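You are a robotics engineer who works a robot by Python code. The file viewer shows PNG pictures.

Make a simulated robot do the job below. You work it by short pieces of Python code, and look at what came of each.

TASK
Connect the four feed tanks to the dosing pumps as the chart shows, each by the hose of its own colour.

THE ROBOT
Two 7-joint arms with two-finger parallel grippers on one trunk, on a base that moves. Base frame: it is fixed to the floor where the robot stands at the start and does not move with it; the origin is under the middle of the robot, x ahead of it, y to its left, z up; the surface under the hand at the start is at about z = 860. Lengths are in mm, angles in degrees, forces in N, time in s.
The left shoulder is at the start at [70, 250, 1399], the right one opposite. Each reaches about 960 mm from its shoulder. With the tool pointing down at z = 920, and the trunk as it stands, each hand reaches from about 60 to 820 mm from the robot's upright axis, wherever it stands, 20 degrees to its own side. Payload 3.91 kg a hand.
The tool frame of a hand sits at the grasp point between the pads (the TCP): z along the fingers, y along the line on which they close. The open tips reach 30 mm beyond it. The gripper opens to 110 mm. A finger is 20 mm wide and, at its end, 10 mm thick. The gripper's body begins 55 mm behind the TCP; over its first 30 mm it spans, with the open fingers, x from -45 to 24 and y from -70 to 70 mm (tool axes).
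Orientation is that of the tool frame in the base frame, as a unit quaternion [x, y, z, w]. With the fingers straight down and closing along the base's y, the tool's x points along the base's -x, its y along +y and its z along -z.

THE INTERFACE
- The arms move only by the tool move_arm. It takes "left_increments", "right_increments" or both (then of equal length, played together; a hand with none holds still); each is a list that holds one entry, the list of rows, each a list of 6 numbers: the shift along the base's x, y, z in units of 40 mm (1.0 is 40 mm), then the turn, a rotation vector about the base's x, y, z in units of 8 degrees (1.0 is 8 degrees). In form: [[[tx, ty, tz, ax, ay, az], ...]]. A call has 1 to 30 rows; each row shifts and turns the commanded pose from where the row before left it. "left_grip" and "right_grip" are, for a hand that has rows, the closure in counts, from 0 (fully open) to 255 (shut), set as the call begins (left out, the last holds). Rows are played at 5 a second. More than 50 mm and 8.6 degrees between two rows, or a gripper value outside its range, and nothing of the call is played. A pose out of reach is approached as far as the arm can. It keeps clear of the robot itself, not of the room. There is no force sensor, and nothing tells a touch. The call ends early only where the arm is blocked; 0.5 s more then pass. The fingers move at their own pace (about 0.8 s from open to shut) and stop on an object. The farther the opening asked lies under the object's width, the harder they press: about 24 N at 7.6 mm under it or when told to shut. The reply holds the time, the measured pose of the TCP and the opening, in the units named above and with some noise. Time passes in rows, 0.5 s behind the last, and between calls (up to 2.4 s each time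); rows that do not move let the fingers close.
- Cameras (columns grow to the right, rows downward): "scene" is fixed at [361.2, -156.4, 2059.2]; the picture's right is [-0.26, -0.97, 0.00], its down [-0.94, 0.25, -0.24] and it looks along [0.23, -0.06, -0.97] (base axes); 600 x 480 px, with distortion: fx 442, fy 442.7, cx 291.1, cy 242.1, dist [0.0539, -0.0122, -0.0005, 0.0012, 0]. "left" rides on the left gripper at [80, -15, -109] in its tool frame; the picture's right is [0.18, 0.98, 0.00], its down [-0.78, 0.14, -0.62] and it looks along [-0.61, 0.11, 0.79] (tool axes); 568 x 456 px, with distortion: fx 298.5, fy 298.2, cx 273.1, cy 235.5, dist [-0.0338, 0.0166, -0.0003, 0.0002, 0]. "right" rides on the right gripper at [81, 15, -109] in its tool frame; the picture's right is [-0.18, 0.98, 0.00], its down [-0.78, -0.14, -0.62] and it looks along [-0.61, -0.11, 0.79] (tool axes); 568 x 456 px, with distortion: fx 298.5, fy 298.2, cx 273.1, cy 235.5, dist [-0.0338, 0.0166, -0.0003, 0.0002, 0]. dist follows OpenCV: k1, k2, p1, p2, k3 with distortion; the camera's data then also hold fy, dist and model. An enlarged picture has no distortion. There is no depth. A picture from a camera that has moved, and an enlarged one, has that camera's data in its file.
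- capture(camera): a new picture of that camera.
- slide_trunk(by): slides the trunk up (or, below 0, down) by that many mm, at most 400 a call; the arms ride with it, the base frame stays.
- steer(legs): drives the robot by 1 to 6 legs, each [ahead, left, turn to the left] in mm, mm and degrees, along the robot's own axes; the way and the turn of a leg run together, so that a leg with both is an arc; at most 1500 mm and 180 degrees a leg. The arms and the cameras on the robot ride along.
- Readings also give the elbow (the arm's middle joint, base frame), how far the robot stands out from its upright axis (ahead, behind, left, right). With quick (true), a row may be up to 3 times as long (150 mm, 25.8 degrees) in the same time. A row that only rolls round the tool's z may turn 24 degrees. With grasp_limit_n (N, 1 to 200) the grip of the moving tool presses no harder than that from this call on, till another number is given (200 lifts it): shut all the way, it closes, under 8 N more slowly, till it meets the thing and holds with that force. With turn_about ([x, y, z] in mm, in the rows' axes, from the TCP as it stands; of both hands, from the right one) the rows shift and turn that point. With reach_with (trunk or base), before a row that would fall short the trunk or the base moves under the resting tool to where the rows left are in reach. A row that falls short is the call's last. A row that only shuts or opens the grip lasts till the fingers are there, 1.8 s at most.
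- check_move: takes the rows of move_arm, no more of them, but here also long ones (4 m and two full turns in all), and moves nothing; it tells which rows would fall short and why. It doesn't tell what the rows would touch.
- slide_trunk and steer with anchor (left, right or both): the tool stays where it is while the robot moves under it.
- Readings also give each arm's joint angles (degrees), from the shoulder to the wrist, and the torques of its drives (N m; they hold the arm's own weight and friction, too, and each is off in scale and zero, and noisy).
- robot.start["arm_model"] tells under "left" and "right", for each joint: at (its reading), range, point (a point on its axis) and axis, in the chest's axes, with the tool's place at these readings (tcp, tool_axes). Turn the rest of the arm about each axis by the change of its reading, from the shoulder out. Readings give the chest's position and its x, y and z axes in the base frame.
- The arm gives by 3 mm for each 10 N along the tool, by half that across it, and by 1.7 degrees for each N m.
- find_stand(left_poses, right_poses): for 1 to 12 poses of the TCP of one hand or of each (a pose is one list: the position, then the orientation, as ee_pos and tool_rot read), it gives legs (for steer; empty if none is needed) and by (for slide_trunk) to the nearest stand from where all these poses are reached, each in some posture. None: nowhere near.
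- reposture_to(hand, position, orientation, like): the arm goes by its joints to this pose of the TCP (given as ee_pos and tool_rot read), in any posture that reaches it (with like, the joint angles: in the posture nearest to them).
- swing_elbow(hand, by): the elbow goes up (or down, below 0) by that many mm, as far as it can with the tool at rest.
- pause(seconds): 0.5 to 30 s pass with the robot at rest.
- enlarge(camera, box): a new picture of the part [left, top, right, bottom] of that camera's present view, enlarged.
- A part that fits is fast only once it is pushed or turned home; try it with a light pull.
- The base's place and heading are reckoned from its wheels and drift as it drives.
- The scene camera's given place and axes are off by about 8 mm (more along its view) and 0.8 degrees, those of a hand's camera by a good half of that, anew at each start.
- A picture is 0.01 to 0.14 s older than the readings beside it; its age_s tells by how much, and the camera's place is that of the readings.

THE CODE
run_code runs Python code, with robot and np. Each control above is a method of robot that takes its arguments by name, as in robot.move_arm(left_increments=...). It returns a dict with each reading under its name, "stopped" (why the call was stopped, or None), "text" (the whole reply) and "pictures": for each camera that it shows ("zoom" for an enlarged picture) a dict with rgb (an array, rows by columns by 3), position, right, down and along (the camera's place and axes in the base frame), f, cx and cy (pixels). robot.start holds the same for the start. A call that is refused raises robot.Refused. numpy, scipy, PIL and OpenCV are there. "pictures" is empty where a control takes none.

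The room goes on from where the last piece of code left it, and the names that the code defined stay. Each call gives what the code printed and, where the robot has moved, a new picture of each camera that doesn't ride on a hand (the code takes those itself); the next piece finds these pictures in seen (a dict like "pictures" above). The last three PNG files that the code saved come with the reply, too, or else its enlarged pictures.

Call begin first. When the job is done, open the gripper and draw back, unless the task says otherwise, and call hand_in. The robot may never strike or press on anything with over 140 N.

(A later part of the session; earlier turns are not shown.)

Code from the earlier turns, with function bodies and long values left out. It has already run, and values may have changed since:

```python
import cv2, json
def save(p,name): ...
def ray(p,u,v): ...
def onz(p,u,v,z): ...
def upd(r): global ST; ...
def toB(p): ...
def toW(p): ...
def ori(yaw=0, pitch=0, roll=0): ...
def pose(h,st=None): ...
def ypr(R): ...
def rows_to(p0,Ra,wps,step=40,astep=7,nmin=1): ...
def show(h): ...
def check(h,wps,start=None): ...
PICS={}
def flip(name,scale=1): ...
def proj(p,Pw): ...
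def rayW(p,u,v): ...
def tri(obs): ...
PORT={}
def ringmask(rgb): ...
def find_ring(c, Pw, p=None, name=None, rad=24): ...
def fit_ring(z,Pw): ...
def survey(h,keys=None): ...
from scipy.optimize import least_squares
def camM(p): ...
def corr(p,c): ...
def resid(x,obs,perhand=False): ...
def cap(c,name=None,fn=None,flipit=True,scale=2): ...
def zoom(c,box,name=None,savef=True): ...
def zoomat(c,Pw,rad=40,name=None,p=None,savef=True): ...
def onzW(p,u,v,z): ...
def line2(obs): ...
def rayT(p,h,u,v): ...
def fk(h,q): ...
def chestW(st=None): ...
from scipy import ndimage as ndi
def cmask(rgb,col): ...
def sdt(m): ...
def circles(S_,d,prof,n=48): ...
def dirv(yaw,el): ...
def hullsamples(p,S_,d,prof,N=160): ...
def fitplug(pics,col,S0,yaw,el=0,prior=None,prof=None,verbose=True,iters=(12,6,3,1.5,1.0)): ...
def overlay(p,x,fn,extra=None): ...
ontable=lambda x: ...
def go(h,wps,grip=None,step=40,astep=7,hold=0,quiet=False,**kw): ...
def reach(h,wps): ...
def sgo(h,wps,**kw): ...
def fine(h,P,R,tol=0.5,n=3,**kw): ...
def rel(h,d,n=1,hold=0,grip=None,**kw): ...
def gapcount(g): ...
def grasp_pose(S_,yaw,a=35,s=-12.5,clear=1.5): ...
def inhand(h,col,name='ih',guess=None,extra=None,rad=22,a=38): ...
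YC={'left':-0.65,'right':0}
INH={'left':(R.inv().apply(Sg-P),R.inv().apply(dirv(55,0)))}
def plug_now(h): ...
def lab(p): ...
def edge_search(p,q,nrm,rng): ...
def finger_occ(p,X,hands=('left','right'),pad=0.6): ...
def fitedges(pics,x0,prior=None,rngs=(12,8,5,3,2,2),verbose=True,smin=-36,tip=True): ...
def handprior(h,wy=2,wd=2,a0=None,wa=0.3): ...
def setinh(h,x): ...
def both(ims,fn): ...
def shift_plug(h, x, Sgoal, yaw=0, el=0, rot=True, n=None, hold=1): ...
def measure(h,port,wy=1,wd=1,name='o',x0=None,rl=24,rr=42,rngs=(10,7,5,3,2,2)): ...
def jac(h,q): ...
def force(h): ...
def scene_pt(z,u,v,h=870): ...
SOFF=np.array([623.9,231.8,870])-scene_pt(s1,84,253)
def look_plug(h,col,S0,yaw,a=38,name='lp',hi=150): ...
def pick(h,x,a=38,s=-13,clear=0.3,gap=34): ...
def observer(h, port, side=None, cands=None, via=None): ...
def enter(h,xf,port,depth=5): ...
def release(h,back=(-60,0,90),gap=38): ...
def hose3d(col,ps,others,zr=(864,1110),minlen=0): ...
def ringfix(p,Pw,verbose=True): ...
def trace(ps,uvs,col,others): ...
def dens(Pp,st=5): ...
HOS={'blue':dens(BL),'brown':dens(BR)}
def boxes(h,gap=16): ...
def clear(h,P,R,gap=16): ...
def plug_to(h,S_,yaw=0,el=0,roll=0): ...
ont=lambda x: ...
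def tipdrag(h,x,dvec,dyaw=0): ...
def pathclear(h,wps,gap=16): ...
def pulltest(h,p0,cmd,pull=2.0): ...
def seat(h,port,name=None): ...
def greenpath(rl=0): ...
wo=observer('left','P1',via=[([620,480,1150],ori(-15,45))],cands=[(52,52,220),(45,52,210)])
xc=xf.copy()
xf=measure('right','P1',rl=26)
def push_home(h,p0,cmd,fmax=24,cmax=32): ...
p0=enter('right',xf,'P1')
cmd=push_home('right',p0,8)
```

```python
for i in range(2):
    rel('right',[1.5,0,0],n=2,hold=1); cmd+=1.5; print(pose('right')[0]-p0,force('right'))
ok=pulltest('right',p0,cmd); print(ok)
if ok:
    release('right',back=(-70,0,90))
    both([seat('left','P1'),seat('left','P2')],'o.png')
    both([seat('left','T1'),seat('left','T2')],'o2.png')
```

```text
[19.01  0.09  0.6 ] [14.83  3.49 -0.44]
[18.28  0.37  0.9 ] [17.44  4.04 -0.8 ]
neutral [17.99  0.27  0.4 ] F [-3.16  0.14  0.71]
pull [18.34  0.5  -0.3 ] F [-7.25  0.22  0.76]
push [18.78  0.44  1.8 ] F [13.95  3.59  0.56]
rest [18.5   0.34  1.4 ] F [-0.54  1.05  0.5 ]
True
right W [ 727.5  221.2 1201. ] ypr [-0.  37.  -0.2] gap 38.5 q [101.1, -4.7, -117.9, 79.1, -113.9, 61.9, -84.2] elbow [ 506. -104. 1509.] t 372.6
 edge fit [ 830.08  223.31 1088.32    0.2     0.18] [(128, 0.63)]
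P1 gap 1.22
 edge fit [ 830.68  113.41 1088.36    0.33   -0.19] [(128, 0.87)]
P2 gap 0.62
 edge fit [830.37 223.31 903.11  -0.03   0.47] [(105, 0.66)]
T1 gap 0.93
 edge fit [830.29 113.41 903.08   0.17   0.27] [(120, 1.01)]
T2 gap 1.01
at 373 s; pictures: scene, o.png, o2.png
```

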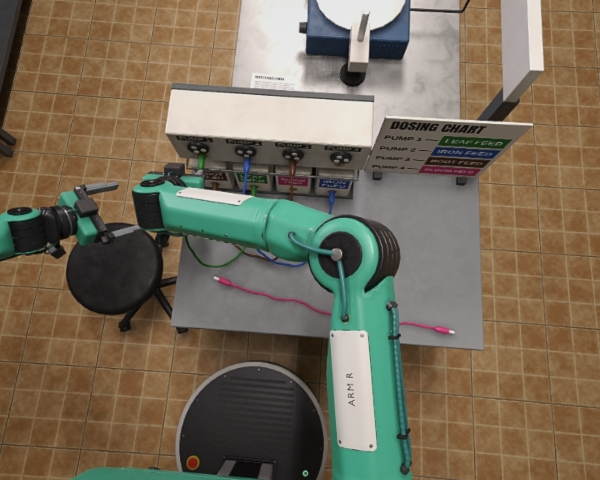

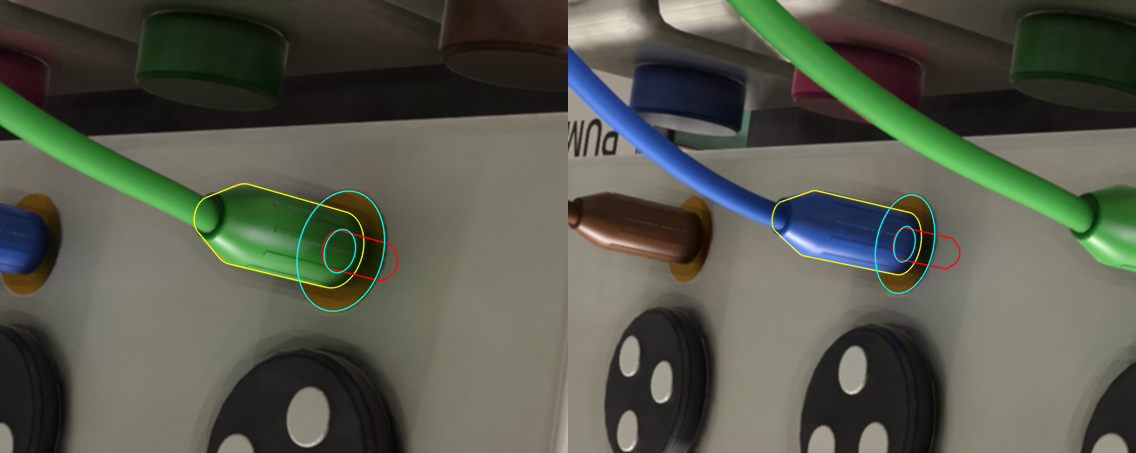

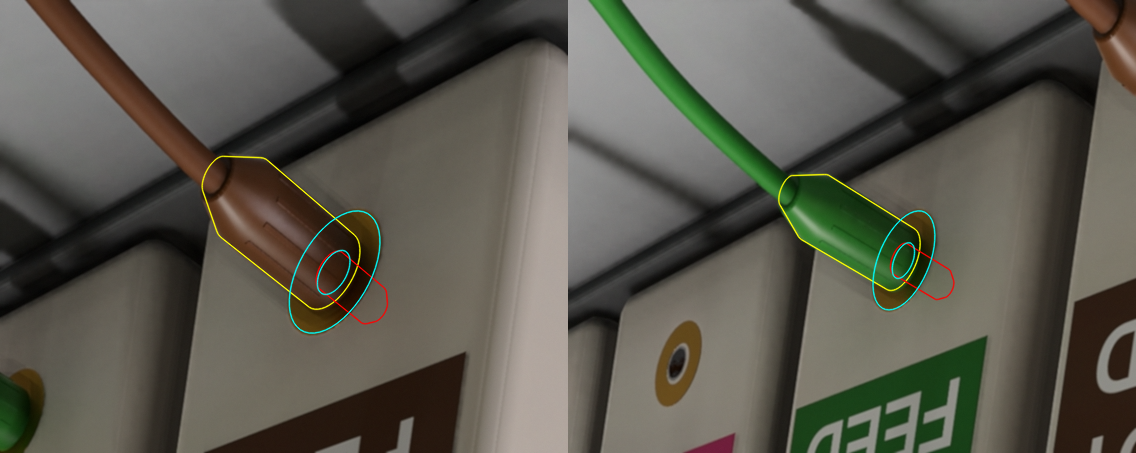

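```python
for wl in [[([640,450,1150],ori(-20,50)),([600,500,1150],ori(0,35))],[([640,420,1150],ori(-30,55)),([600,450,1150],ori(0,45)),([580,500,1150],ori(0,35))]]:
    if reach('left',wl): break
sgo('left',wl,step=25,astep=4)
sgo('right',[([640,100,1230],ori(0,35)),([580,-250,1180],ori(-10,20))])
r=upd(robot.steer(legs=[[0,-130,0]])); print(r['robot x, y, heading']); show('right'); show('left')
z=zoom('scene',[160,140,490,360],'s8')
```

```text
left W [ 597.5  499.8 1152.6] ypr [ 0.1 34.9 -0.1] gap 109.7 q [91.3, 78.0, -113.4, 121.9, -135.0, 50.5, -116.6] elbow [ 230.  737. 1435.] t 376.3
right W [ 582.7 -250.1 1180.8] ypr [-9.9 20.   0.3] gap 38.5 q [107.2, 66.0, -123.0, 121.3, -113.0, 63.4, -109.2] elbow [ 289. -510. 1479.] t 379.5
[38.9, -40.3, -19.5]
right W [ 580.9 -381.8 1180.1] ypr [-9.8 20.2  0.6] gap 38.5 q [107.2, 66.0, -123.1, 121.3, -113.1, 63.3, -109.2] elbow [ 287. -640. 1476.] t 381.3
left W [ 597.   368.  1153.3] ypr [ 0.1 35.   0.2] gap 109.7 q [91.6, 78.2, -112.9, 122.0, -134.0, 50.8, -117.4] elbow [ 227.  613. 1430.] t 381.3
at 381 s; pictures: scene, s8.png
```

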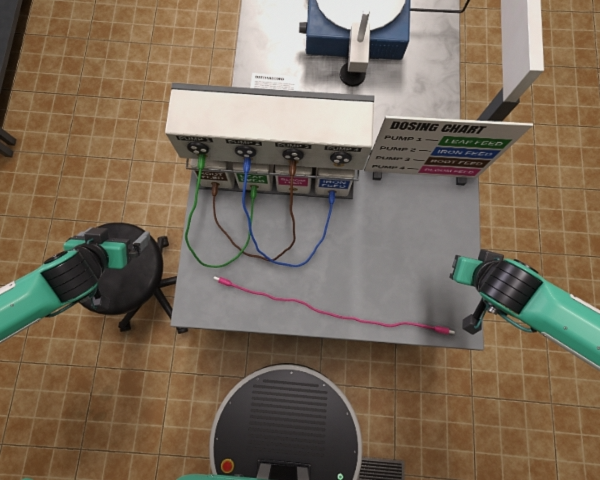

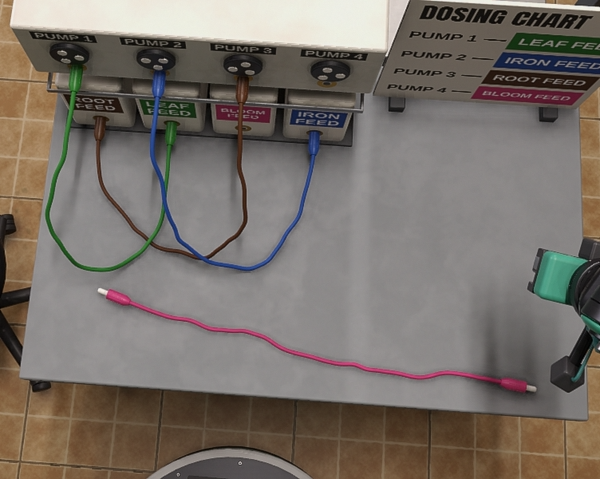

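```python
s8=PICS['s8']; h='right'
a_=scene_pt(s8,526,388)+[1,-10,0]; b_=scene_pt(s8,503,384)+[1,-10,0]; yw=np.degrees(np.arctan2((a_-b_)[1],(a_-b_)[0])); print(a_,yw)
xp=look_plug('right','pink',a_,yw)
```

```text
[ 474.58 -436.52  870.  ] -95.59578278142946
right W [ 475.7 -423.8 1018.9] ypr [-95.4   5.2  -0.4] gap 41.4 q [84.3, 69.4, -120.1, 116.7, -112.5, 64.4, -30.7] elbow [ 271. -644. 1403.] t 384.7
fit pink [ 474.31 -438.21  870.36  -97.97   -0.04] inl 0.54 med 1.80
 edge fit [ 474.23 -438.12  870.33  -97.94    0.13] [(129, 0.42), (45, 0.17)]
right W [ 476.8 -405.7  950.8] ypr [-98.   37.8   0.1] gap 41.4 q [77.3, 45.9, -126.5, 107.4, -122.7, 88.5, -6.3] elbow [ 395. -556. 1344.] t 386.4
 edge fit [ 473.92 -439.63  866.85  -97.81    0.42] [(129, 0.93), (45, 0.84), (127, 1.64), (26, 0.31)]
at 386 s; pictures: scene, lp.png
```

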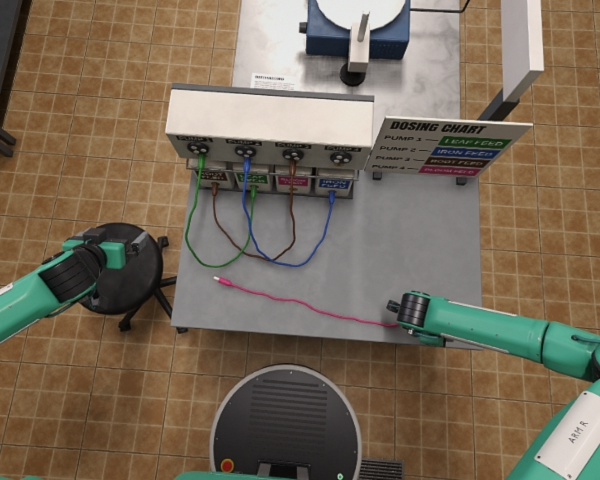

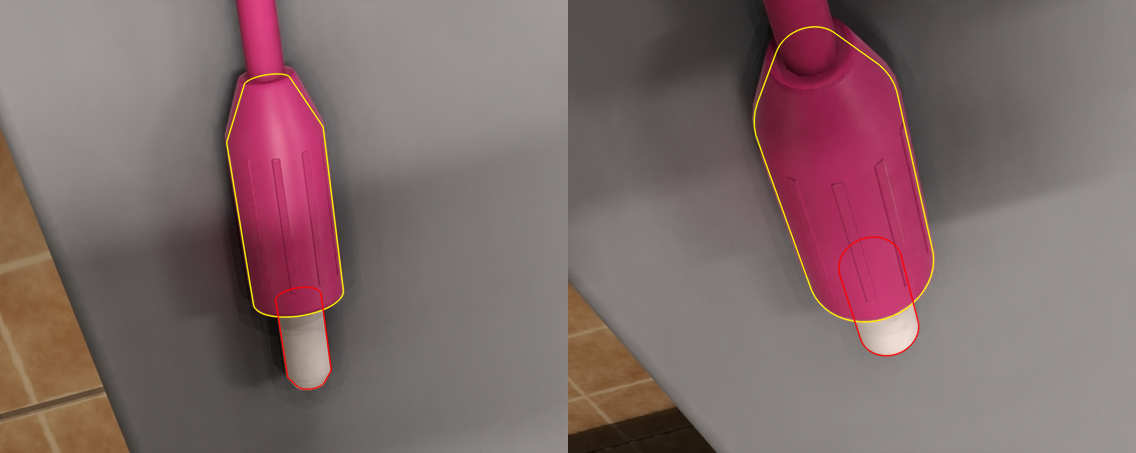

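```python
xp[1]=-439.0; xp[2]=868.5
pick(h,xp,s=-14.5,gap=32,clear=-0.8)
INH[h]=(np.array([-11.0,0.6,38.3]),INH[h][1])
def retrace(ps,pts):
    return np.array([onzW(ps,u,v,z_)+(SOFF+[1,-3,0])*(2059-z_)/1190 for u,v,z_ in pts])
BR2=retrace(s8,[(240,130,1075),(240,165,1042),(245,200,1010),(242,225,968),(224,245,922),(200,257,895),(170,249,870),(130,225,868),(105,190,880)]); print(BR2.round())
GR=retrace(s8,[(171,150,900),(167,190,885),(157,225,873),(130,260,866),(90,270,880),(60,250,920),(48,210,975),(58,160,1035),(70,115,1078)]); print(GR.round())
HOS['green']=dens(np.r_[[[831,113,903]],GR,[[795,223,1088],[831,223,1088]]])
wp=[plug_to(h,[478,-436,905],-96),plug_to(h,[590,-370,945],-70,roll=5),plug_to(h,[710,-260,975],-35,roll=22),plug_to(h,[775,-130,985],-10,roll=42),plug_to(h,[797,-50,955],0,roll=50),plug_to(h,[800,3.6,903],0,roll=50)]
pathclear(h,wp); print(reach(h,wp+[plug_to(h,[842,3.6,903],0,roll=50)]))
```

```text
right W [ 478.8 -406.8  895.7] ypr [-98.   38.1  -0.1] gap 32.3 q [71.6, 44.6, -123.7, 102.5, -125.3, 87.4, -7.3] elbow [ 390. -549. 1295.] t 388.8
right W [ 476.4 -406.6  891.3] ypr [-97.6  38.    0.4] gap 32.3 q [71.0, 44.5, -124.0, 102.5, -126.5, 86.9, -6.8] elbow [ 390. -549. 1294.] t 389.8
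right W [ 476.5 -406.5  891.4] ypr [-97.4  38.1   0.3] gap 14.3 q [71.1, 44.5, -124.0, 102.5, -126.4, 87.0, -6.9] elbow [ 390. -549. 1294.] t 391.6
 in hand S [-11.49   1.52  38.11] d [-0.79 -0.01  0.62] a 38.1
[[ 760.    3. 1075.]
 [ 724.    1. 1042.]
 [ 686.   -9. 1010.]
 [ 661.   -6.  968.]
 [ 641.   18.  922.]
 [ 627.   53.  895.]
 [ 640.  101.  870.]
 [ 673.  165.  868.]
 [ 722.  206.  880.]]
[[ 786.  110.  900.]
 [ 728.  112.  885.]
 [ 675.  124.  873.]
 [ 620.  160.  866.]
 [ 598.  215.  880.]
 [ 617.  253.  920.]
 [ 661.  263.  975.]
 [ 715.  242. 1035.]
 [ 763.  223. 1078.]]
{'blue': (14, 'body', 6.0), 'brown': (14, 'body2', 6.0), 'green': (86, 'fing', 6.0), 'table': (30, 'body', 6.0), 'face': (59, 'body', 5.8)}
True
at 392 s; pictures: scene
```

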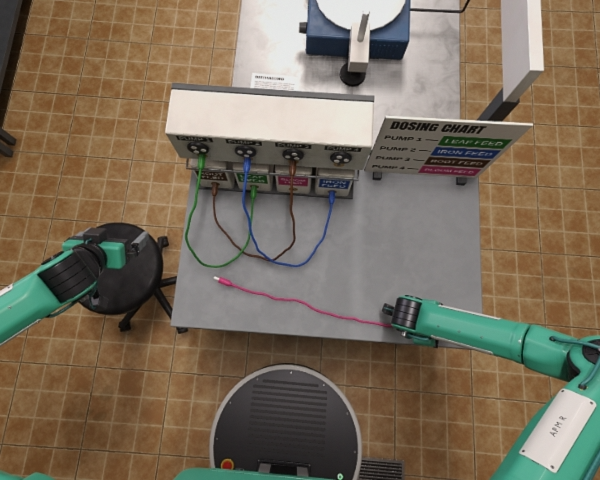

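```python
sgo(h,wp[:4],step=20,astep=4,hold=1)
sgo(h,wp[4:5],step=15,astep=3,hold=1)
cap('right','r12')
for yw,pt,P_ in [(65,42,[700,340,1000]),(60,42,[680,340,1000]),(55,45,[660,340,1000]),(50,45,[640,340,1000])]:
    wo=[([640,400,1080],ori(-25,45)),(P_,ori(-yw,pt))]
    print(yw,reach('left',wo)); pathclear('left',wo,110)
```

```text
right W [ 741.6 -141.9 1000.6] ypr [-10.5  37.6  41.8] gap 14.3 q [63.7, 37.0, -95.4, 91.2, -163.8, 29.5, -59.6] elbow [ 410. -502. 1251.] t 398.1
right W [763.2 -71.5 970.9] ypr [ 0.2 38.1 50.2] gap 14.3 q [55.0, 27.7, -85.4, 76.9, -146.0, 13.7, -86.6] elbow [ 416. -449. 1192.] t 400.8
left hand would fall short: row 3, 4, 5 (row 3: joint 3, 7 at its end (1 is at the shoulder); short by 19.0 mm and 7.0 degrees; another posture of the arm reaches the last pose; with reach_with the robot looks for a place from which the rows are in reach)
65 False
{'blue': (182, 'fing', 2.0), 'brown': (141, 'fing', 2.0), 'green': (25, 'fing', 2.0), 'table': (142, 'cam', 2.0), 'face': (78, 'body', 2.0)}
left hand would fall short: row 3, 4, 5 (row 3: joint 3, 7 at its end (1 is at the shoulder); short by 14.0 mm and 5.0 degrees; another posture of the arm reaches the last pose; with reach_with the robot looks for a place from which the rows are in reach)
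60 False
{'blue': (181, 'fing', 2.0), 'brown': (149, 'fing', 2.0), 'green': (28, 'fing', 2.0), 'table': (142, 'cam', 2.0), 'face': (100, 'body', 2.0)}
left hand would fall short: row 3, 4, 5 (row 3: joint 3, 7 at its end (1 is at the shoulder); short by 8.0 mm and 3.0 degrees; another posture of the arm reaches the last pose; with reach_with the robot looks for a place from which the rows are in reach)
55 False
{'blue': (180, 'fing', 2.0), 'brown': (156, 'fing', 2.0), 'green': (34, 'fing', 2.0), 'table': (134, 'cam', 2.0), 'face': (125, 'body', 2.0)}
left hand would fall short: row 3, 4 (row 3: joint 3, 7 at its end (1 is at the shoulder); short by 14.0 mm and 4.0 degrees; another posture of the arm reaches the last pose; with reach_with the robot looks for a place from which the rows are in reach)
50 False
{'blue': (182, 'fing', 2.0), 'brown': (163, 'fing', 2.0), 'green': (42, 'fing', 2.0), 'table': (134, 'cam', 2.0), 'face': (149, 'body', 2.0)}
at 402 s; pictures: scene, r12.png
```

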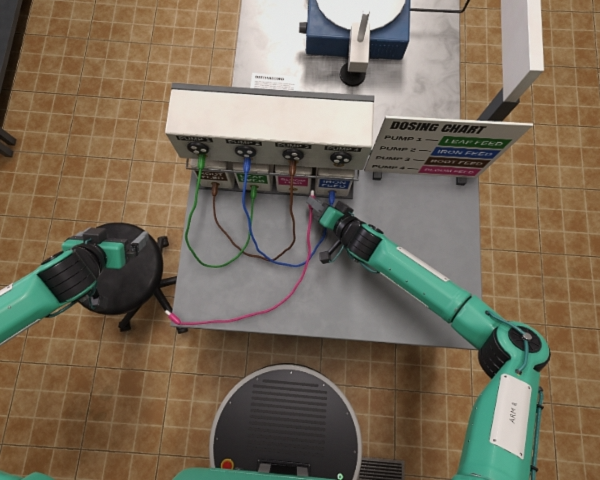

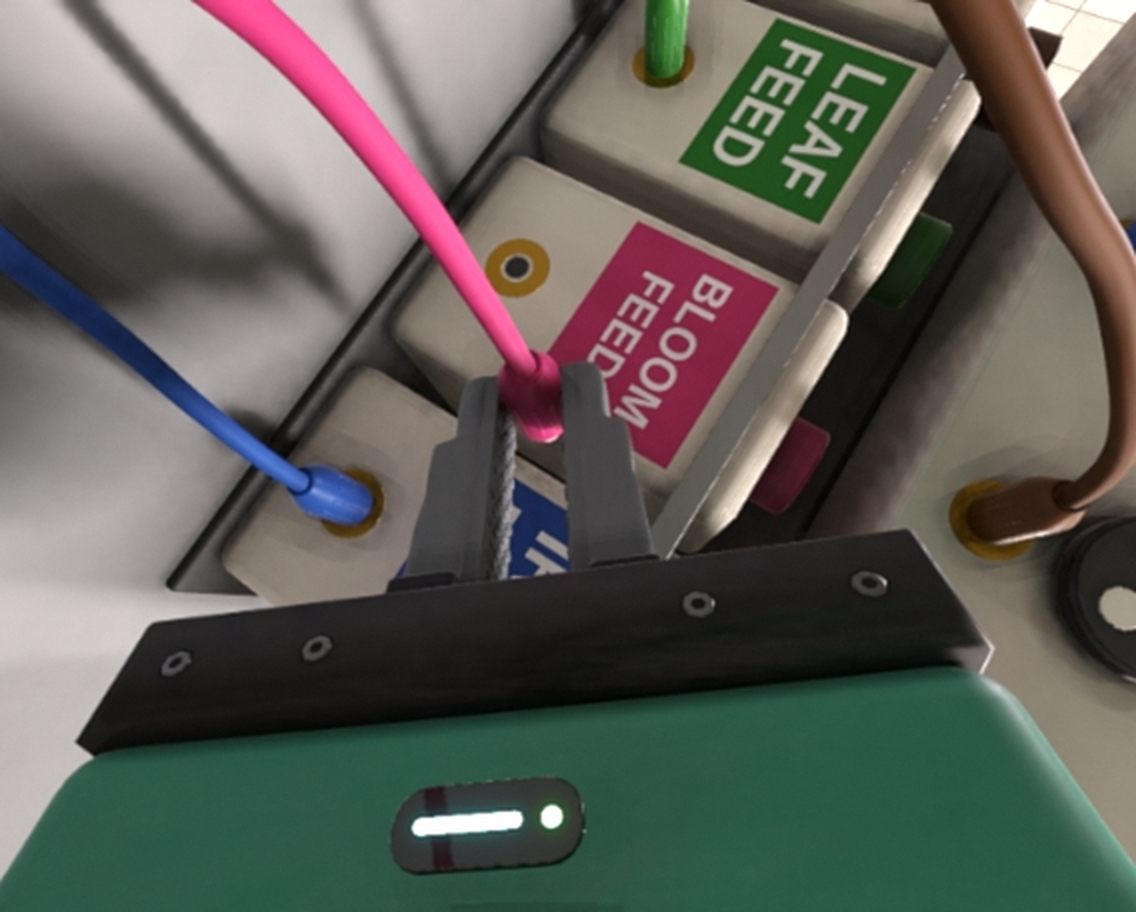

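```python
z=zoom('scene',[140,260,260,356],'s9')
```

```text
at 402 s; pictures: s9.png
```

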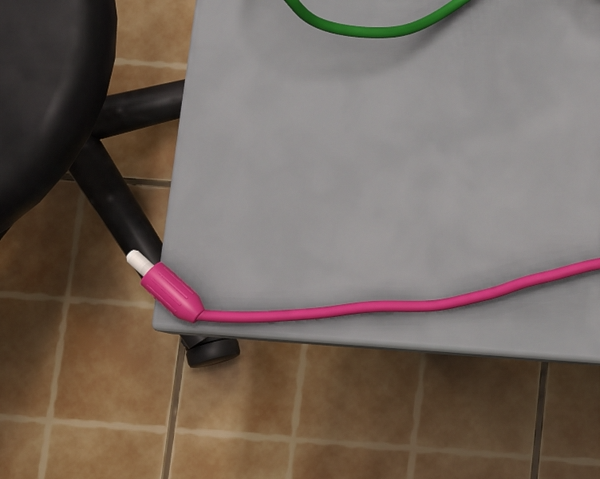

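```python
s9=PICS['s9']
a_=scene_pt(s9,151,273); b_=scene_pt(s9,197,315); yw=np.degrees(np.arctan2((a_-b_)[1],(a_-b_)[0])); print(a_,yw)
sgo('left',([520,340,1100],ori(25,20)),grip=gapcount(42))
xl=look_plug('left','pink',a_,yw,hi=140)
```

```text
[462.82 308.11 870.  ] 53.72935299089568
left W [ 521.8  339.3 1100.6] ypr [24.7 19.9  0. ] gap 41.6 q [87.7, 74.1, -109.3, 129.2, -125.4, 72.3, -91.2] elbow [ 255.  601. 1390.] t 403.8
left W [ 457.1  299.7 1009. ] ypr [54.   5.   0.1] gap 41.6 q [77.7, 68.0, -112.2, 126.9, -120.3, 69.3, -58.4] elbow [ 288.  587. 1355.] t 405.3
fit pink [459.   310.05 870.36  53.07  -0.13] inl 0.78 med 0.93
 edge fit [458.87 310.07 870.32  53.23   0.  ] [(128, 0.63), (46, 0.22)]
left W [439.8 285.8 948. ] ypr [53.4 38.4  0.1] gap 41.6 q [65.9, 49.8, -121.6, 125.9, -156.8, 96.4, -29.7] elbow [ 371.  513. 1277.] t 407.5
 edge fit [458.6  309.59 871.49  52.98  -0.28] [(128, 0.59), (46, 0.13), (127, 1.72), (25, 1.58)]
at 408 s; pictures: scene, lp.png
```

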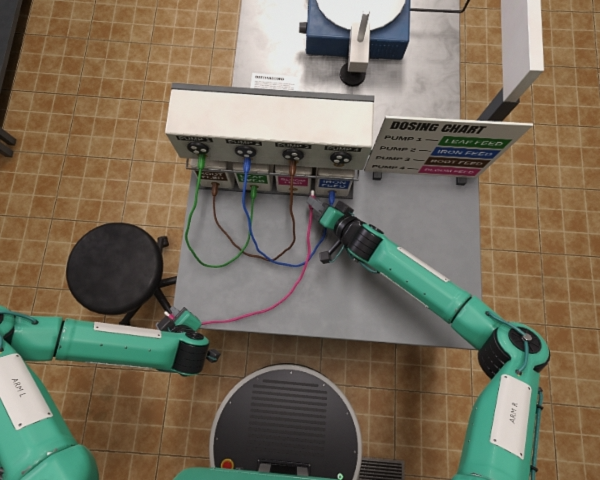

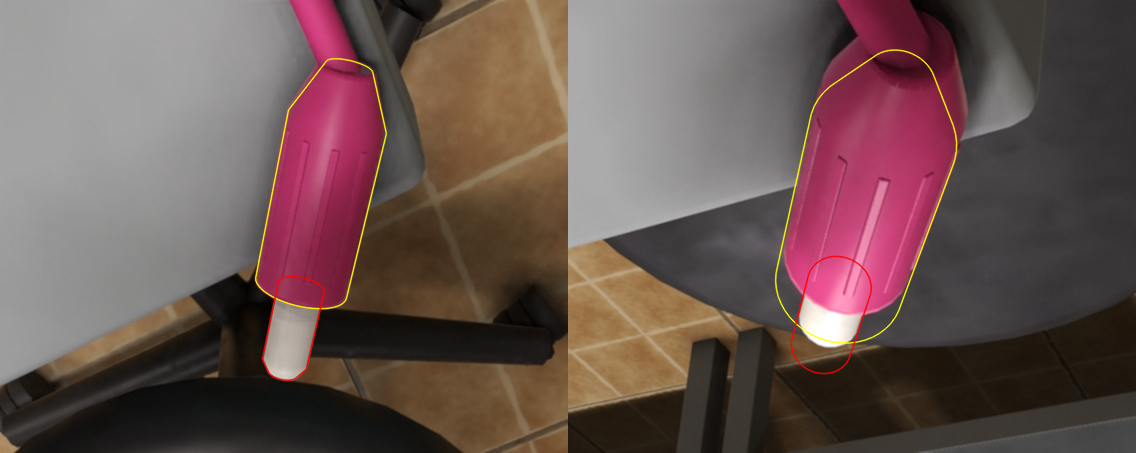

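```python
xl=np.array([459.4,310.8,869.0,53.2,0])
pick('left',xl,s=-14.5,gap=34,clear=-0.6)
xn=plug_now('left'); z=zoomat('left',xn[:3]-10*dirv(*xn[3:]),24,savef=False); both([z['rgb'],overlay(z,xn,None)],'o.png')
sgo('left',plug_to('left',[465,290,930],55),step=15,hold=1)
```

```text
left W [438.2 286.3 894.9] ypr [52.8 38.2  0.3] gap 33.8 q [61.2, 46.9, -122.8, 118.7, -160.2, 92.1, -28.1] elbow [ 371.  498. 1253.] t 409.8
left W [438.9 285.6 892.2] ypr [53.4 38.1  0.1] gap 33.8 q [60.8, 46.5, -122.5, 118.0, -160.2, 92.0, -27.6] elbow [ 374.  497. 1247.] t 411.2
left W [439.  285.4 892.3] ypr [53.5 38.1  0. ] gap 14.4 q [60.9, 46.5, -122.5, 118.0, -160.0, 91.9, -27.7] elbow [ 370.  498. 1248.] t 413.0
 in hand S [-11.23  -1.26  38.44] d [-0.79 -0.01  0.62] a 38.1
left W [447.2 264.2 953.8] ypr [54.8 38.   0.3] gap 14.4 q [65.2, 46.7, -118.6, 125.2, -153.5, 99.2, -28.9] elbow [ 383.  500. 1269.] t 414.4
at 415 s; pictures: scene, o.png
```

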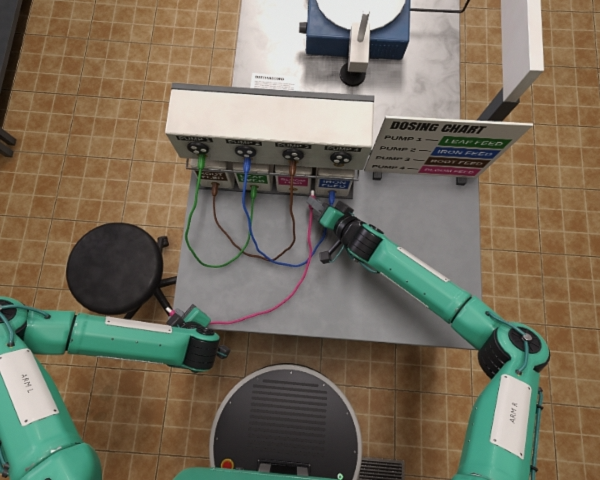

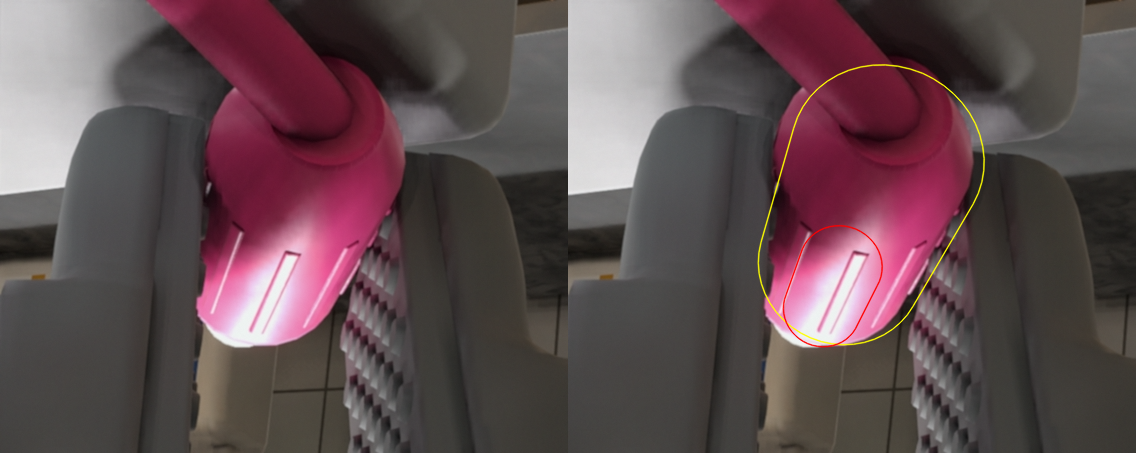

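```python
wl=[plug_to('left',[500,215,955],30),plug_to('left',[530,150,965],0)]
pathclear('left',wl); print(reach('left',wl))
if not reach('left',wl): wl=[plug_to('left',[510,215,990],30),plug_to('left',[545,160,1020],0)]
sgo('left',wl,step=20,astep=4,hold=1)
sgo('right',plug_to('right',[800,3.6,903],0,roll=50),step=12,astep=3,hold=2)
cap('left','l13')
xf=measure('right','T3',rl=26); setinh('right',xf)
```

```text
{'blue': (129, 'fing', 2.0), 'brown': (143, 'fing', 2.0), 'green': (119, 'fing', 0.6), 'table': (108, 'cam', 0.1), 'face': (327, 'body', 0.8)}
left hand would fall short: row 5 (row 5: joint 3, 5 at its end (1 is at the shoulder); short by 8.0 mm and 5.0 degrees; another posture of the arm reaches the last pose; with reach_with the robot looks for a place from which the rows are in reach)
False
left hand would fall short: row 5 (row 5: joint 3, 5 at its end (1 is at the shoulder); short by 8.0 mm and 5.0 degrees; another posture of the arm reaches the last pose; with reach_with the robot looks for a place from which the rows are in reach)
left W [ 513.6  159.8 1042.7] ypr [ 0.2 38.3 -0.3] gap 14.4 q [84.3, 44.7, -125.9, 133.1, -162.3, 75.4, -67.9] elbow [ 419.  488. 1359.] t 418.1
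right W [769.2 -12.2 916.5] ypr [-0.1 38.  50.2] gap 14.3 q [49.5, 17.3, -81.2, 65.0, -147.7, 11.9, -91.6] elbow [ 414. -380. 1150.] t 420.2
 ring shift mm [ 0.2 -0.8] n 25
 ring shift mm [-2.88 -0.54] n 95
 edge fit [803.63   5.23 903.08  -2.2    2.43] [(87, 0.42), (8, 1.5), (55, 1.63), (10, 1.07)]
 tip minus port [-11.69   1.01   0.76]  shoulder gap 27.7
 in hand S [-13.58   0.9   38.55] d [-0.82  0.01  0.57] a 34.8
at 420 s; pictures: scene, l13.png, o.png
```

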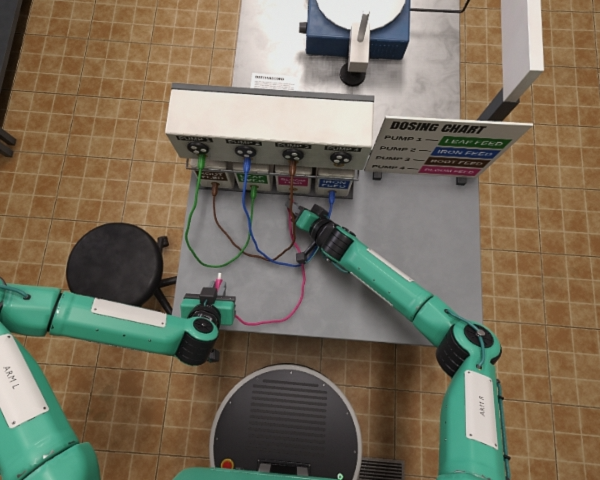

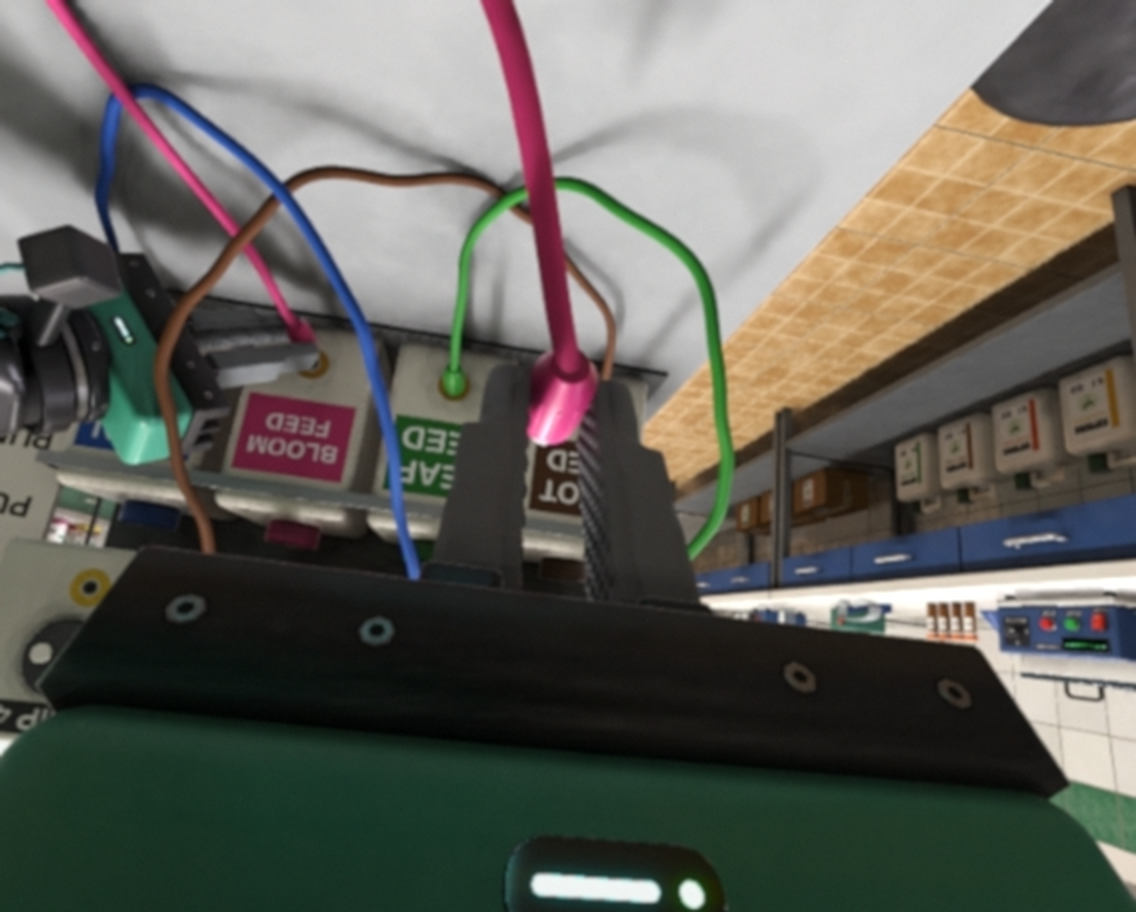

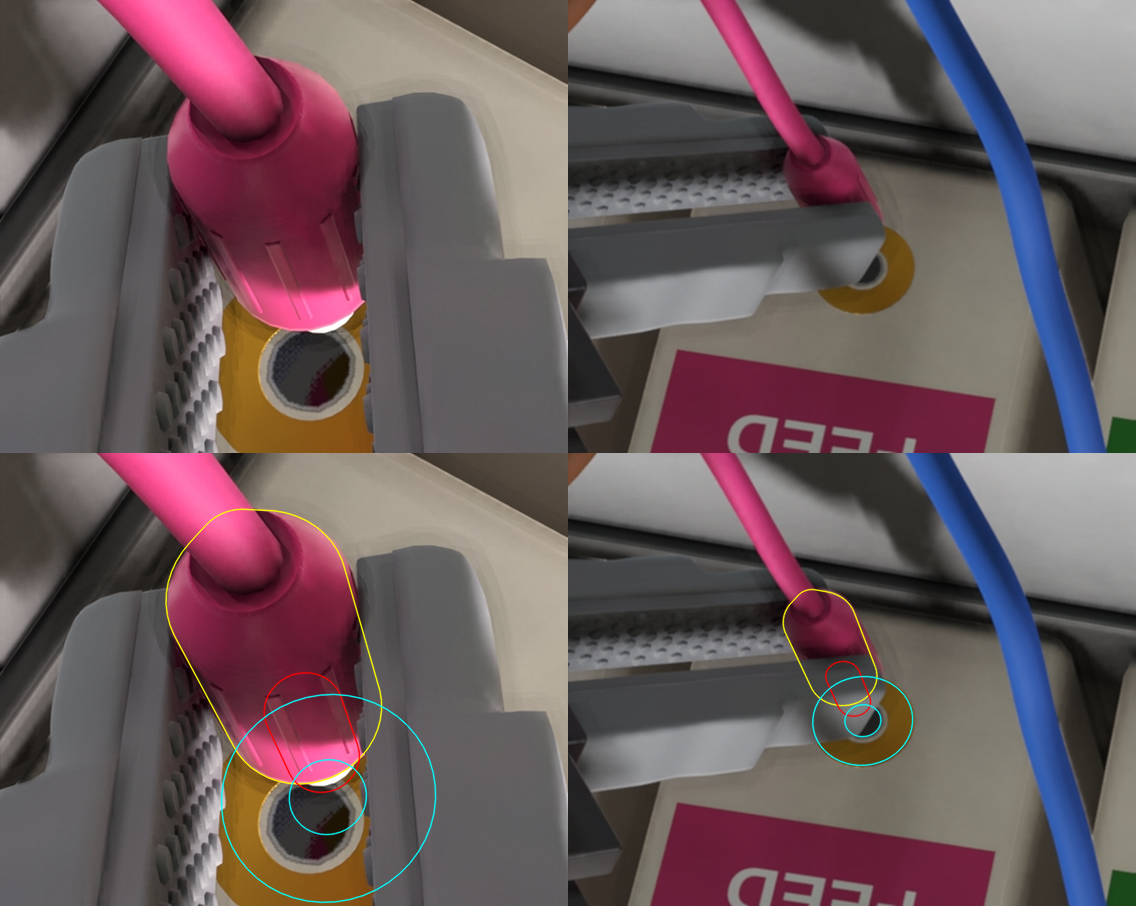

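```python
def ringfix(p,Pw,verbose=True,rmax=6,ret=False):
    UV=[];NR=[]
    for r_,sg,n_ in [(12.9,1,160),(6.25,-1,80)]:
        C=circles(np.array(Pw),np.array([1.,0,0]),[(0,r_)],n_); uv=proj(p,C); tg=np.roll(uv,-1,0)-np.roll(uv,1,0); tg/=np.linalg.norm(tg,axis=1)[:,None]; nr=np.c_[tg[:,1],-tg[:,0]]
        nr*=sg*np.sign(((uv-uv.mean(0))*nr).sum(1))[:,None]; UV.append(uv); NR.append(nr)
    uv=np.concatenate(UV); nr=np.concatenate(NR); sc=np.linalg.norm(toW(p['position'])-Pw)/p['f']
    hsv=cv2.cvtColor(cv2.GaussianBlur(p['rgb'],(0,0),1),cv2.COLOR_RGB2HSV); ym=((hsv[...,0]>14)&(hsv[...,0]<30)&(hsv[...,1]>115)).astype(float)
    ym=cv2.GaussianBlur(ym,(0,0),1.0)
    def f(q): return ndi.map_coordinates(ym,[q[...,1],q[...,0]],order=1,cval=np.nan)
    rg=int(rmax/sc); g=np.array([(a,b_) for a in range(-rg,rg+1) for b_ in range(-rg,rg+1)],float)
    Q=uv[None]+g[:,None]; sco=np.nan_to_num(np.clip(f(Q-2.5*nr)-f(Q+2.5*nr),-0.3,1)); k=(sco.sum(1)-0.2*(g**2).sum(1)*sc*sc).argmax(); sh=g[k]; ok=sco[k]>0.5
    if ok.sum()<15: print('ring not found'); return (p,0) if ret else p
    e,w=edge_search(p,uv+sh,nr,2.5); off=nr@sh+e
    s0=sh.copy(); sh=least_squares(lambda v:np.r_[((nr@v-off)*w)[ok],(v-s0)*0.2],sh,loss='cauchy',f_scale=0.7).x
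    q=dict(p); q['cx']=p['cx']+sh[0]; q['cy']=p['cy']+sh[1]
    if verbose: print(' ring shift mm',(sh*sc).round(2),'n',ok.sum())
    return (q,ok.sum()) if ret else q
def register(pairs):
    obs=[];ims=[]
    for c,k in pairs:
        z=zoomat(c,PORT[k],28,savef=False); print(c,k,end=''); q,n_=ringfix(z,PORT[k],ret=True)
        im=z['rgb'].copy()
        for r_ in (6.25,12.9): cv2.polylines(im,[(proj(q,circles(PORT[k],np.array([1.,0,0]),[(0,r_)]))*16).astype(np.int32)],True,(0,255,255),1,cv2.LINE_AA,4)
        ims.append(cv2.resize(im,(284,228),interpolation=cv2.INTER_AREA))
        if n_>40: obs.append((z,k,proj(q,PORT[k])))
    both(ims,'reg.png')
    def res(v): return np.concatenate([(proj(z,PORT[k]+v)-uv)/z['f']*np.linalg.norm(toW(z['position'])-PORT[k]) for z,k,uv in obs]+[[v[2]*1.0,v[0]*0.1]])
    s=least_squares(res,np.zeros(3)); print('offset',s.x,'res',s.fun.round(1)); return s.x
off=register([('left','T3'),('left','T2'),('left','P4'),('right','T3'),('right','T2'),('right','T4')])
```

```text
left T3 ring shift mm [-2.84 -0.57] n 135
left T2 ring shift mm [-2.4  -0.58] n 113
left P4 ring shift mm [-3.66  0.18] n 215
right T3 ring shift mm [-1.65  2.02] n 103
right T2 ring shift mm [-2.42  2.98] n 120
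right T4ring not found
offset [ 0.4 -2.8 -0.1] res [-0.1  0.1 -0.4  0.2  0.2 -0.7  0.1  0.3  0.6 -0.3 -0.1  0. ]
at 420 s; pictures: reg.png
```

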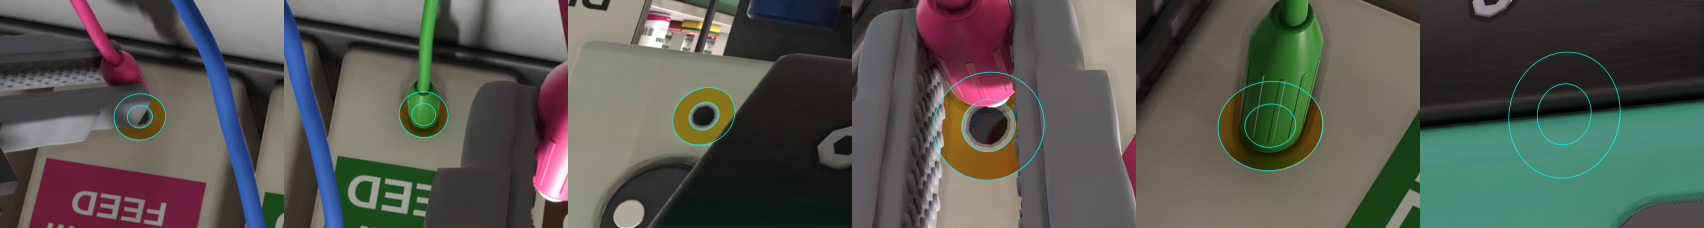

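```python
for k in PORT: PORT[k]=PORT[k]+[0.4,-2.8,0]
def handprior(h,wy=2,wd=2,a0=37.6,wa=1.0,ax=13.3,wax=0.7):
    P_,R_=pose(h)
    def pr(x):
        s_=R_.inv().apply(x[:3]-P_); d=R_.inv().apply(dirv(*x[3:])); a=np.degrees(np.arctan2(d[2],-d[0]))
        return [(s_[1]-YC[h])*wy,d[1]*57*wd,(a-a0)*wa,((s_-[0,0,30])@d-ax)*wax]
    return pr
YC['right']=0.6
INH['right']=(np.array([-11.0,0.6,38.0]),np.array([-0.79,0,0.613]))
xf=measure('right','T3',rl=30); setinh('right',xf)
```

```text
ring shift mm [-0.2  -0.42] n 90
 ring shift mm [ 0.13 -0.19] n 136
 edge fit [799.99   5.17 904.04  -0.71   0.28] [(99, 0.43), (6, 0.36), (61, 0.99)]
 tip minus port [-15.72   4.17   1.12]  shoulder gap 31.7
 in hand S [-11.11   1.59  35.79] d [-0.8  -0.    0.61] a 37.3
at 420 s; pictures: o.png
```

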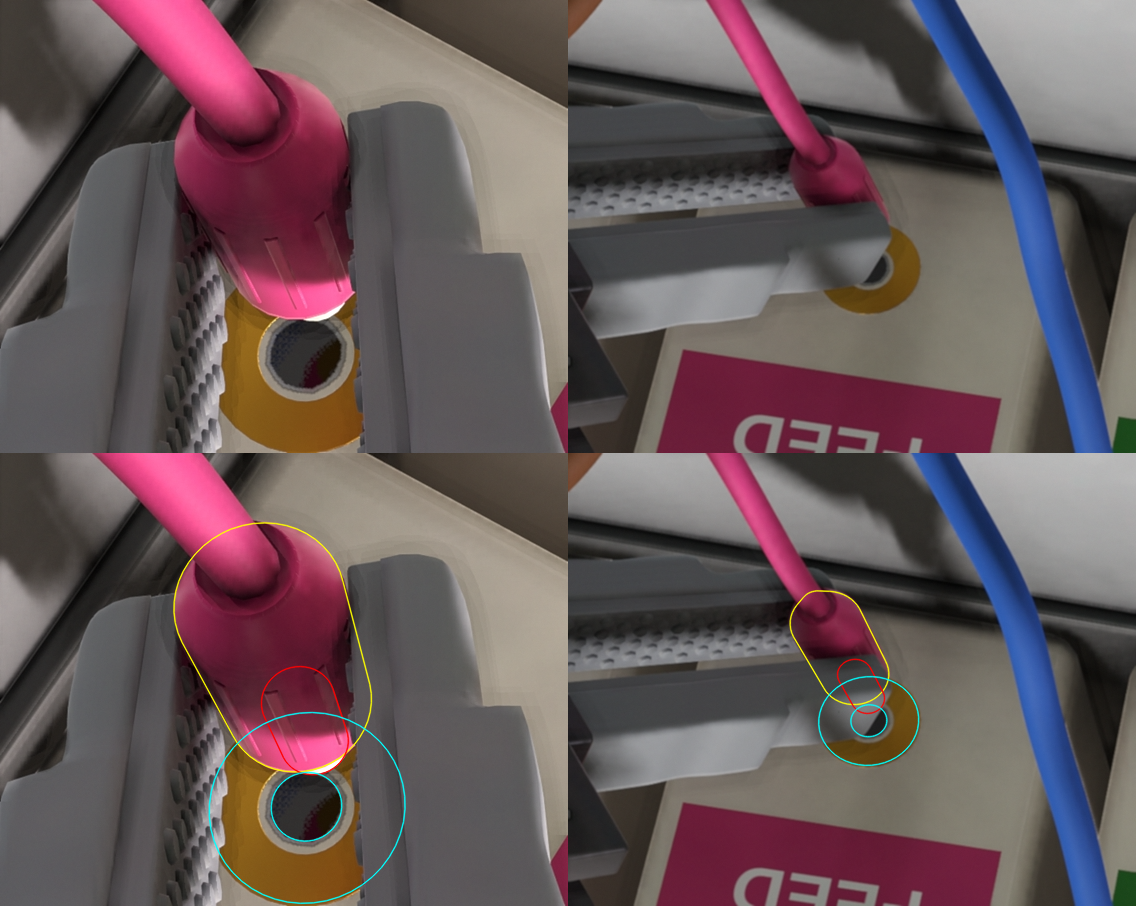

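```python
shift_plug('right',xf,PORT['T3']-[23,0,0],rot=False)
xf=measure('right','T3',rl=28); setinh('right',xf)
```

```text
right W [778.4 -15.7 915.9] ypr [-0.1 38.  50.2] gap 14.3 q [51.3, 16.8, -83.9, 62.4, -144.9, 9.7, -91.9] elbow [ 419. -378. 1159.] t 423.4
 ring shift mm [ 0.02 -0.2 ] n 66
 ring shift mm [ 0.11 -0.12] n 140
 edge fit [809.18   0.99 901.27  -0.72   0.33] [(88, 0.34), (9, 0.66), (68, 1.26)]
 tip minus port [-6.53 -0.01 -1.64]  shoulder gap 22.5
 in hand S [-10.55  -0.52  36.43] d [-0.8 -0.   0.6] a 37.2
at 424 s; pictures: scene, o.png
```

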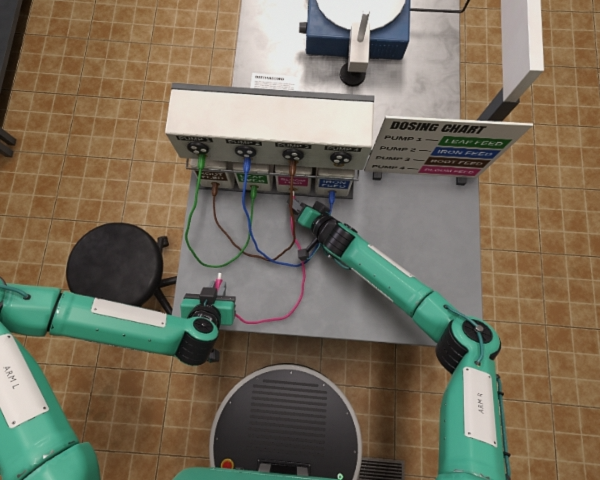

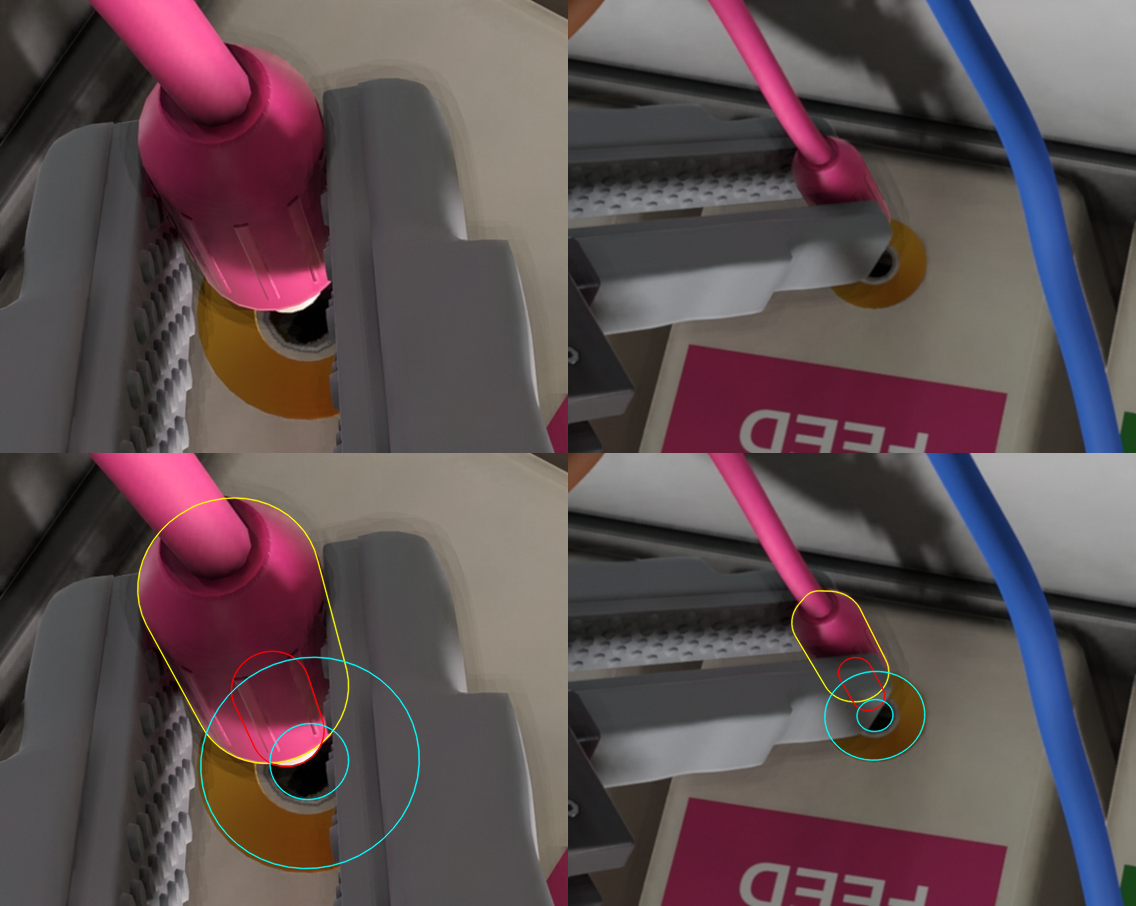

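```python
rel('right',[2,0,1.5],n=2,hold=2); show('right')
xf=measure('right','T3',rl=28); setinh('right',xf)
```

```text
right W [779.8 -16.9 916.4] ypr [-0.1 38.  50.2] gap 14.3 q [51.9, 16.8, -84.6, 62.0, -144.3, 9.3, -91.9] elbow [ 423. -378. 1160.] t 424.5
 ring shift mm [0.86 0.14] n 74
 ring shift mm [ 0.21 -0.13] n 131
 edge fit [811.44  -0.04 902.52  -0.9    0.5 ] [(77, 0.38), (10, 1.57), (66, 0.7)]
 tip minus port [-4.27 -1.09 -0.34]  shoulder gap 20.3
 in hand S [-11.46   0.18  36.71] d [-0.8 -0.   0.6] a 37.0
at 425 s; pictures: scene, o.png
```

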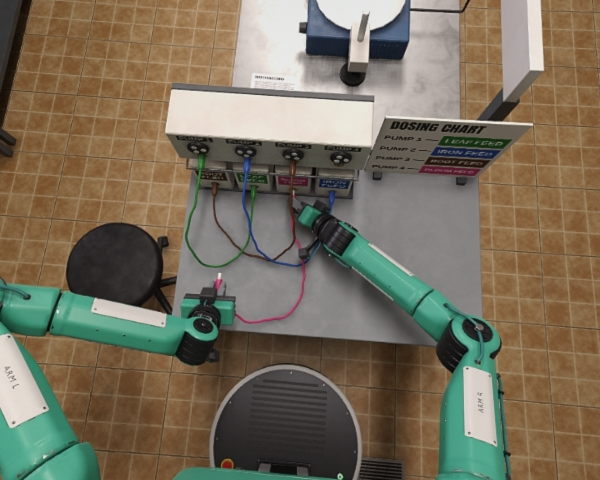

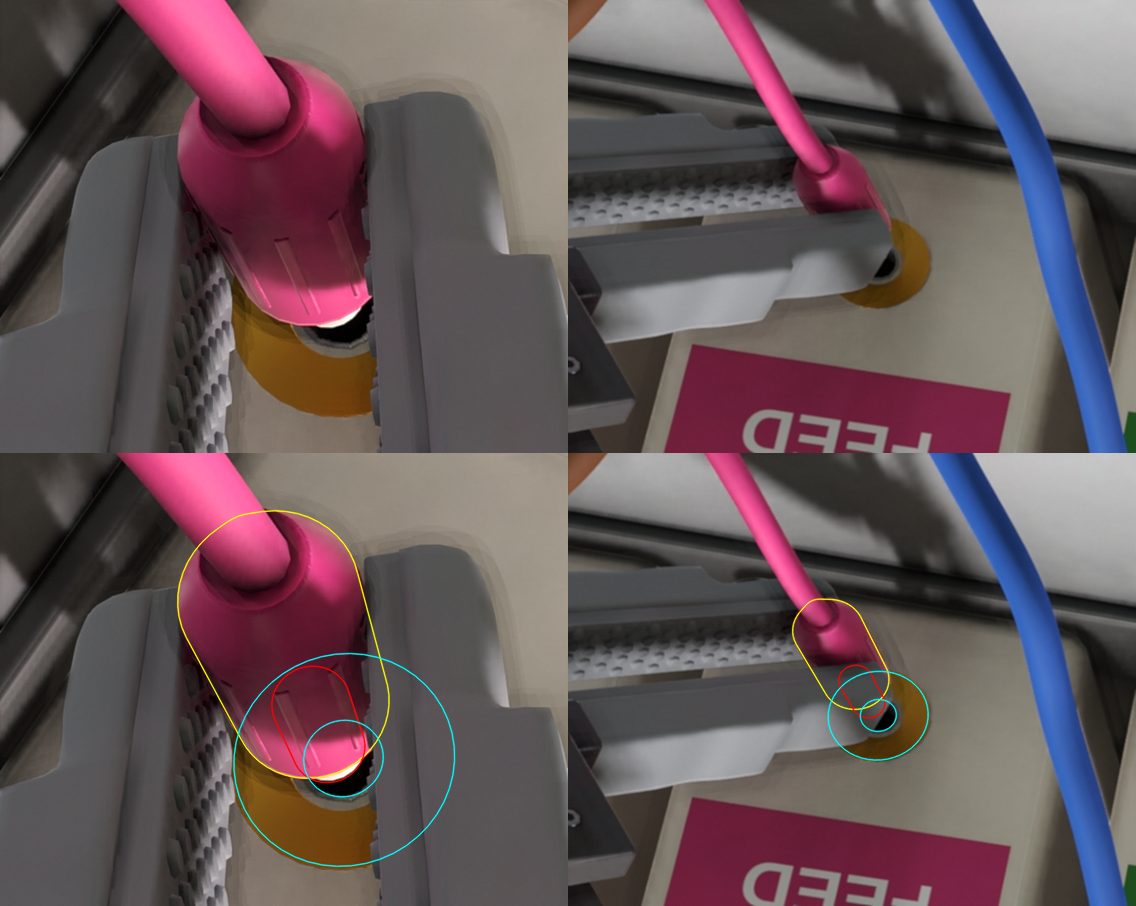

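```python
p0=enter('right',xf,'T3')
assert force('right')[0]<8
cmd=push_home('right',p0,8)
x2=measure('right','T3',rl=28)
```

```text
[783.19 -14.51 916.8 ]
[ 6.18 -1.36 -0.1 ] F [ 1.84  0.68 -0.04]
cmd 12 [10.26 -1.23  0.6 ] F [3.99 3.18 1.1 ]
cmd 16 [10.45 -1.79  1.6 ] F [ 8.89  2.91 -0.17]
cmd 18 [13.13 -0.98  1.4 ] F [16.01  6.16 -1.51]
cmd 20 [17.15 -0.97  0.  ] F [14.56  5.67 -3.7 ]
cmd 22 [18.37 -2.67  0.6 ] F [15.04  4.33 -3.77]
cmd 24 [18.72 -2.76  0.6 ] F [18.88  4.32 -2.32]
ring not found
 ring shift mm [ 1.42 -0.34] n 59
 edge fit [832.7    0.89 902.49   0.07  -1.76] [(76, 0.7), (75, 1.26)]
 tip minus port [16.99  0.11 -1.  ]  shoulder gap -1.0
at 431 s; pictures: scene, o.png
```

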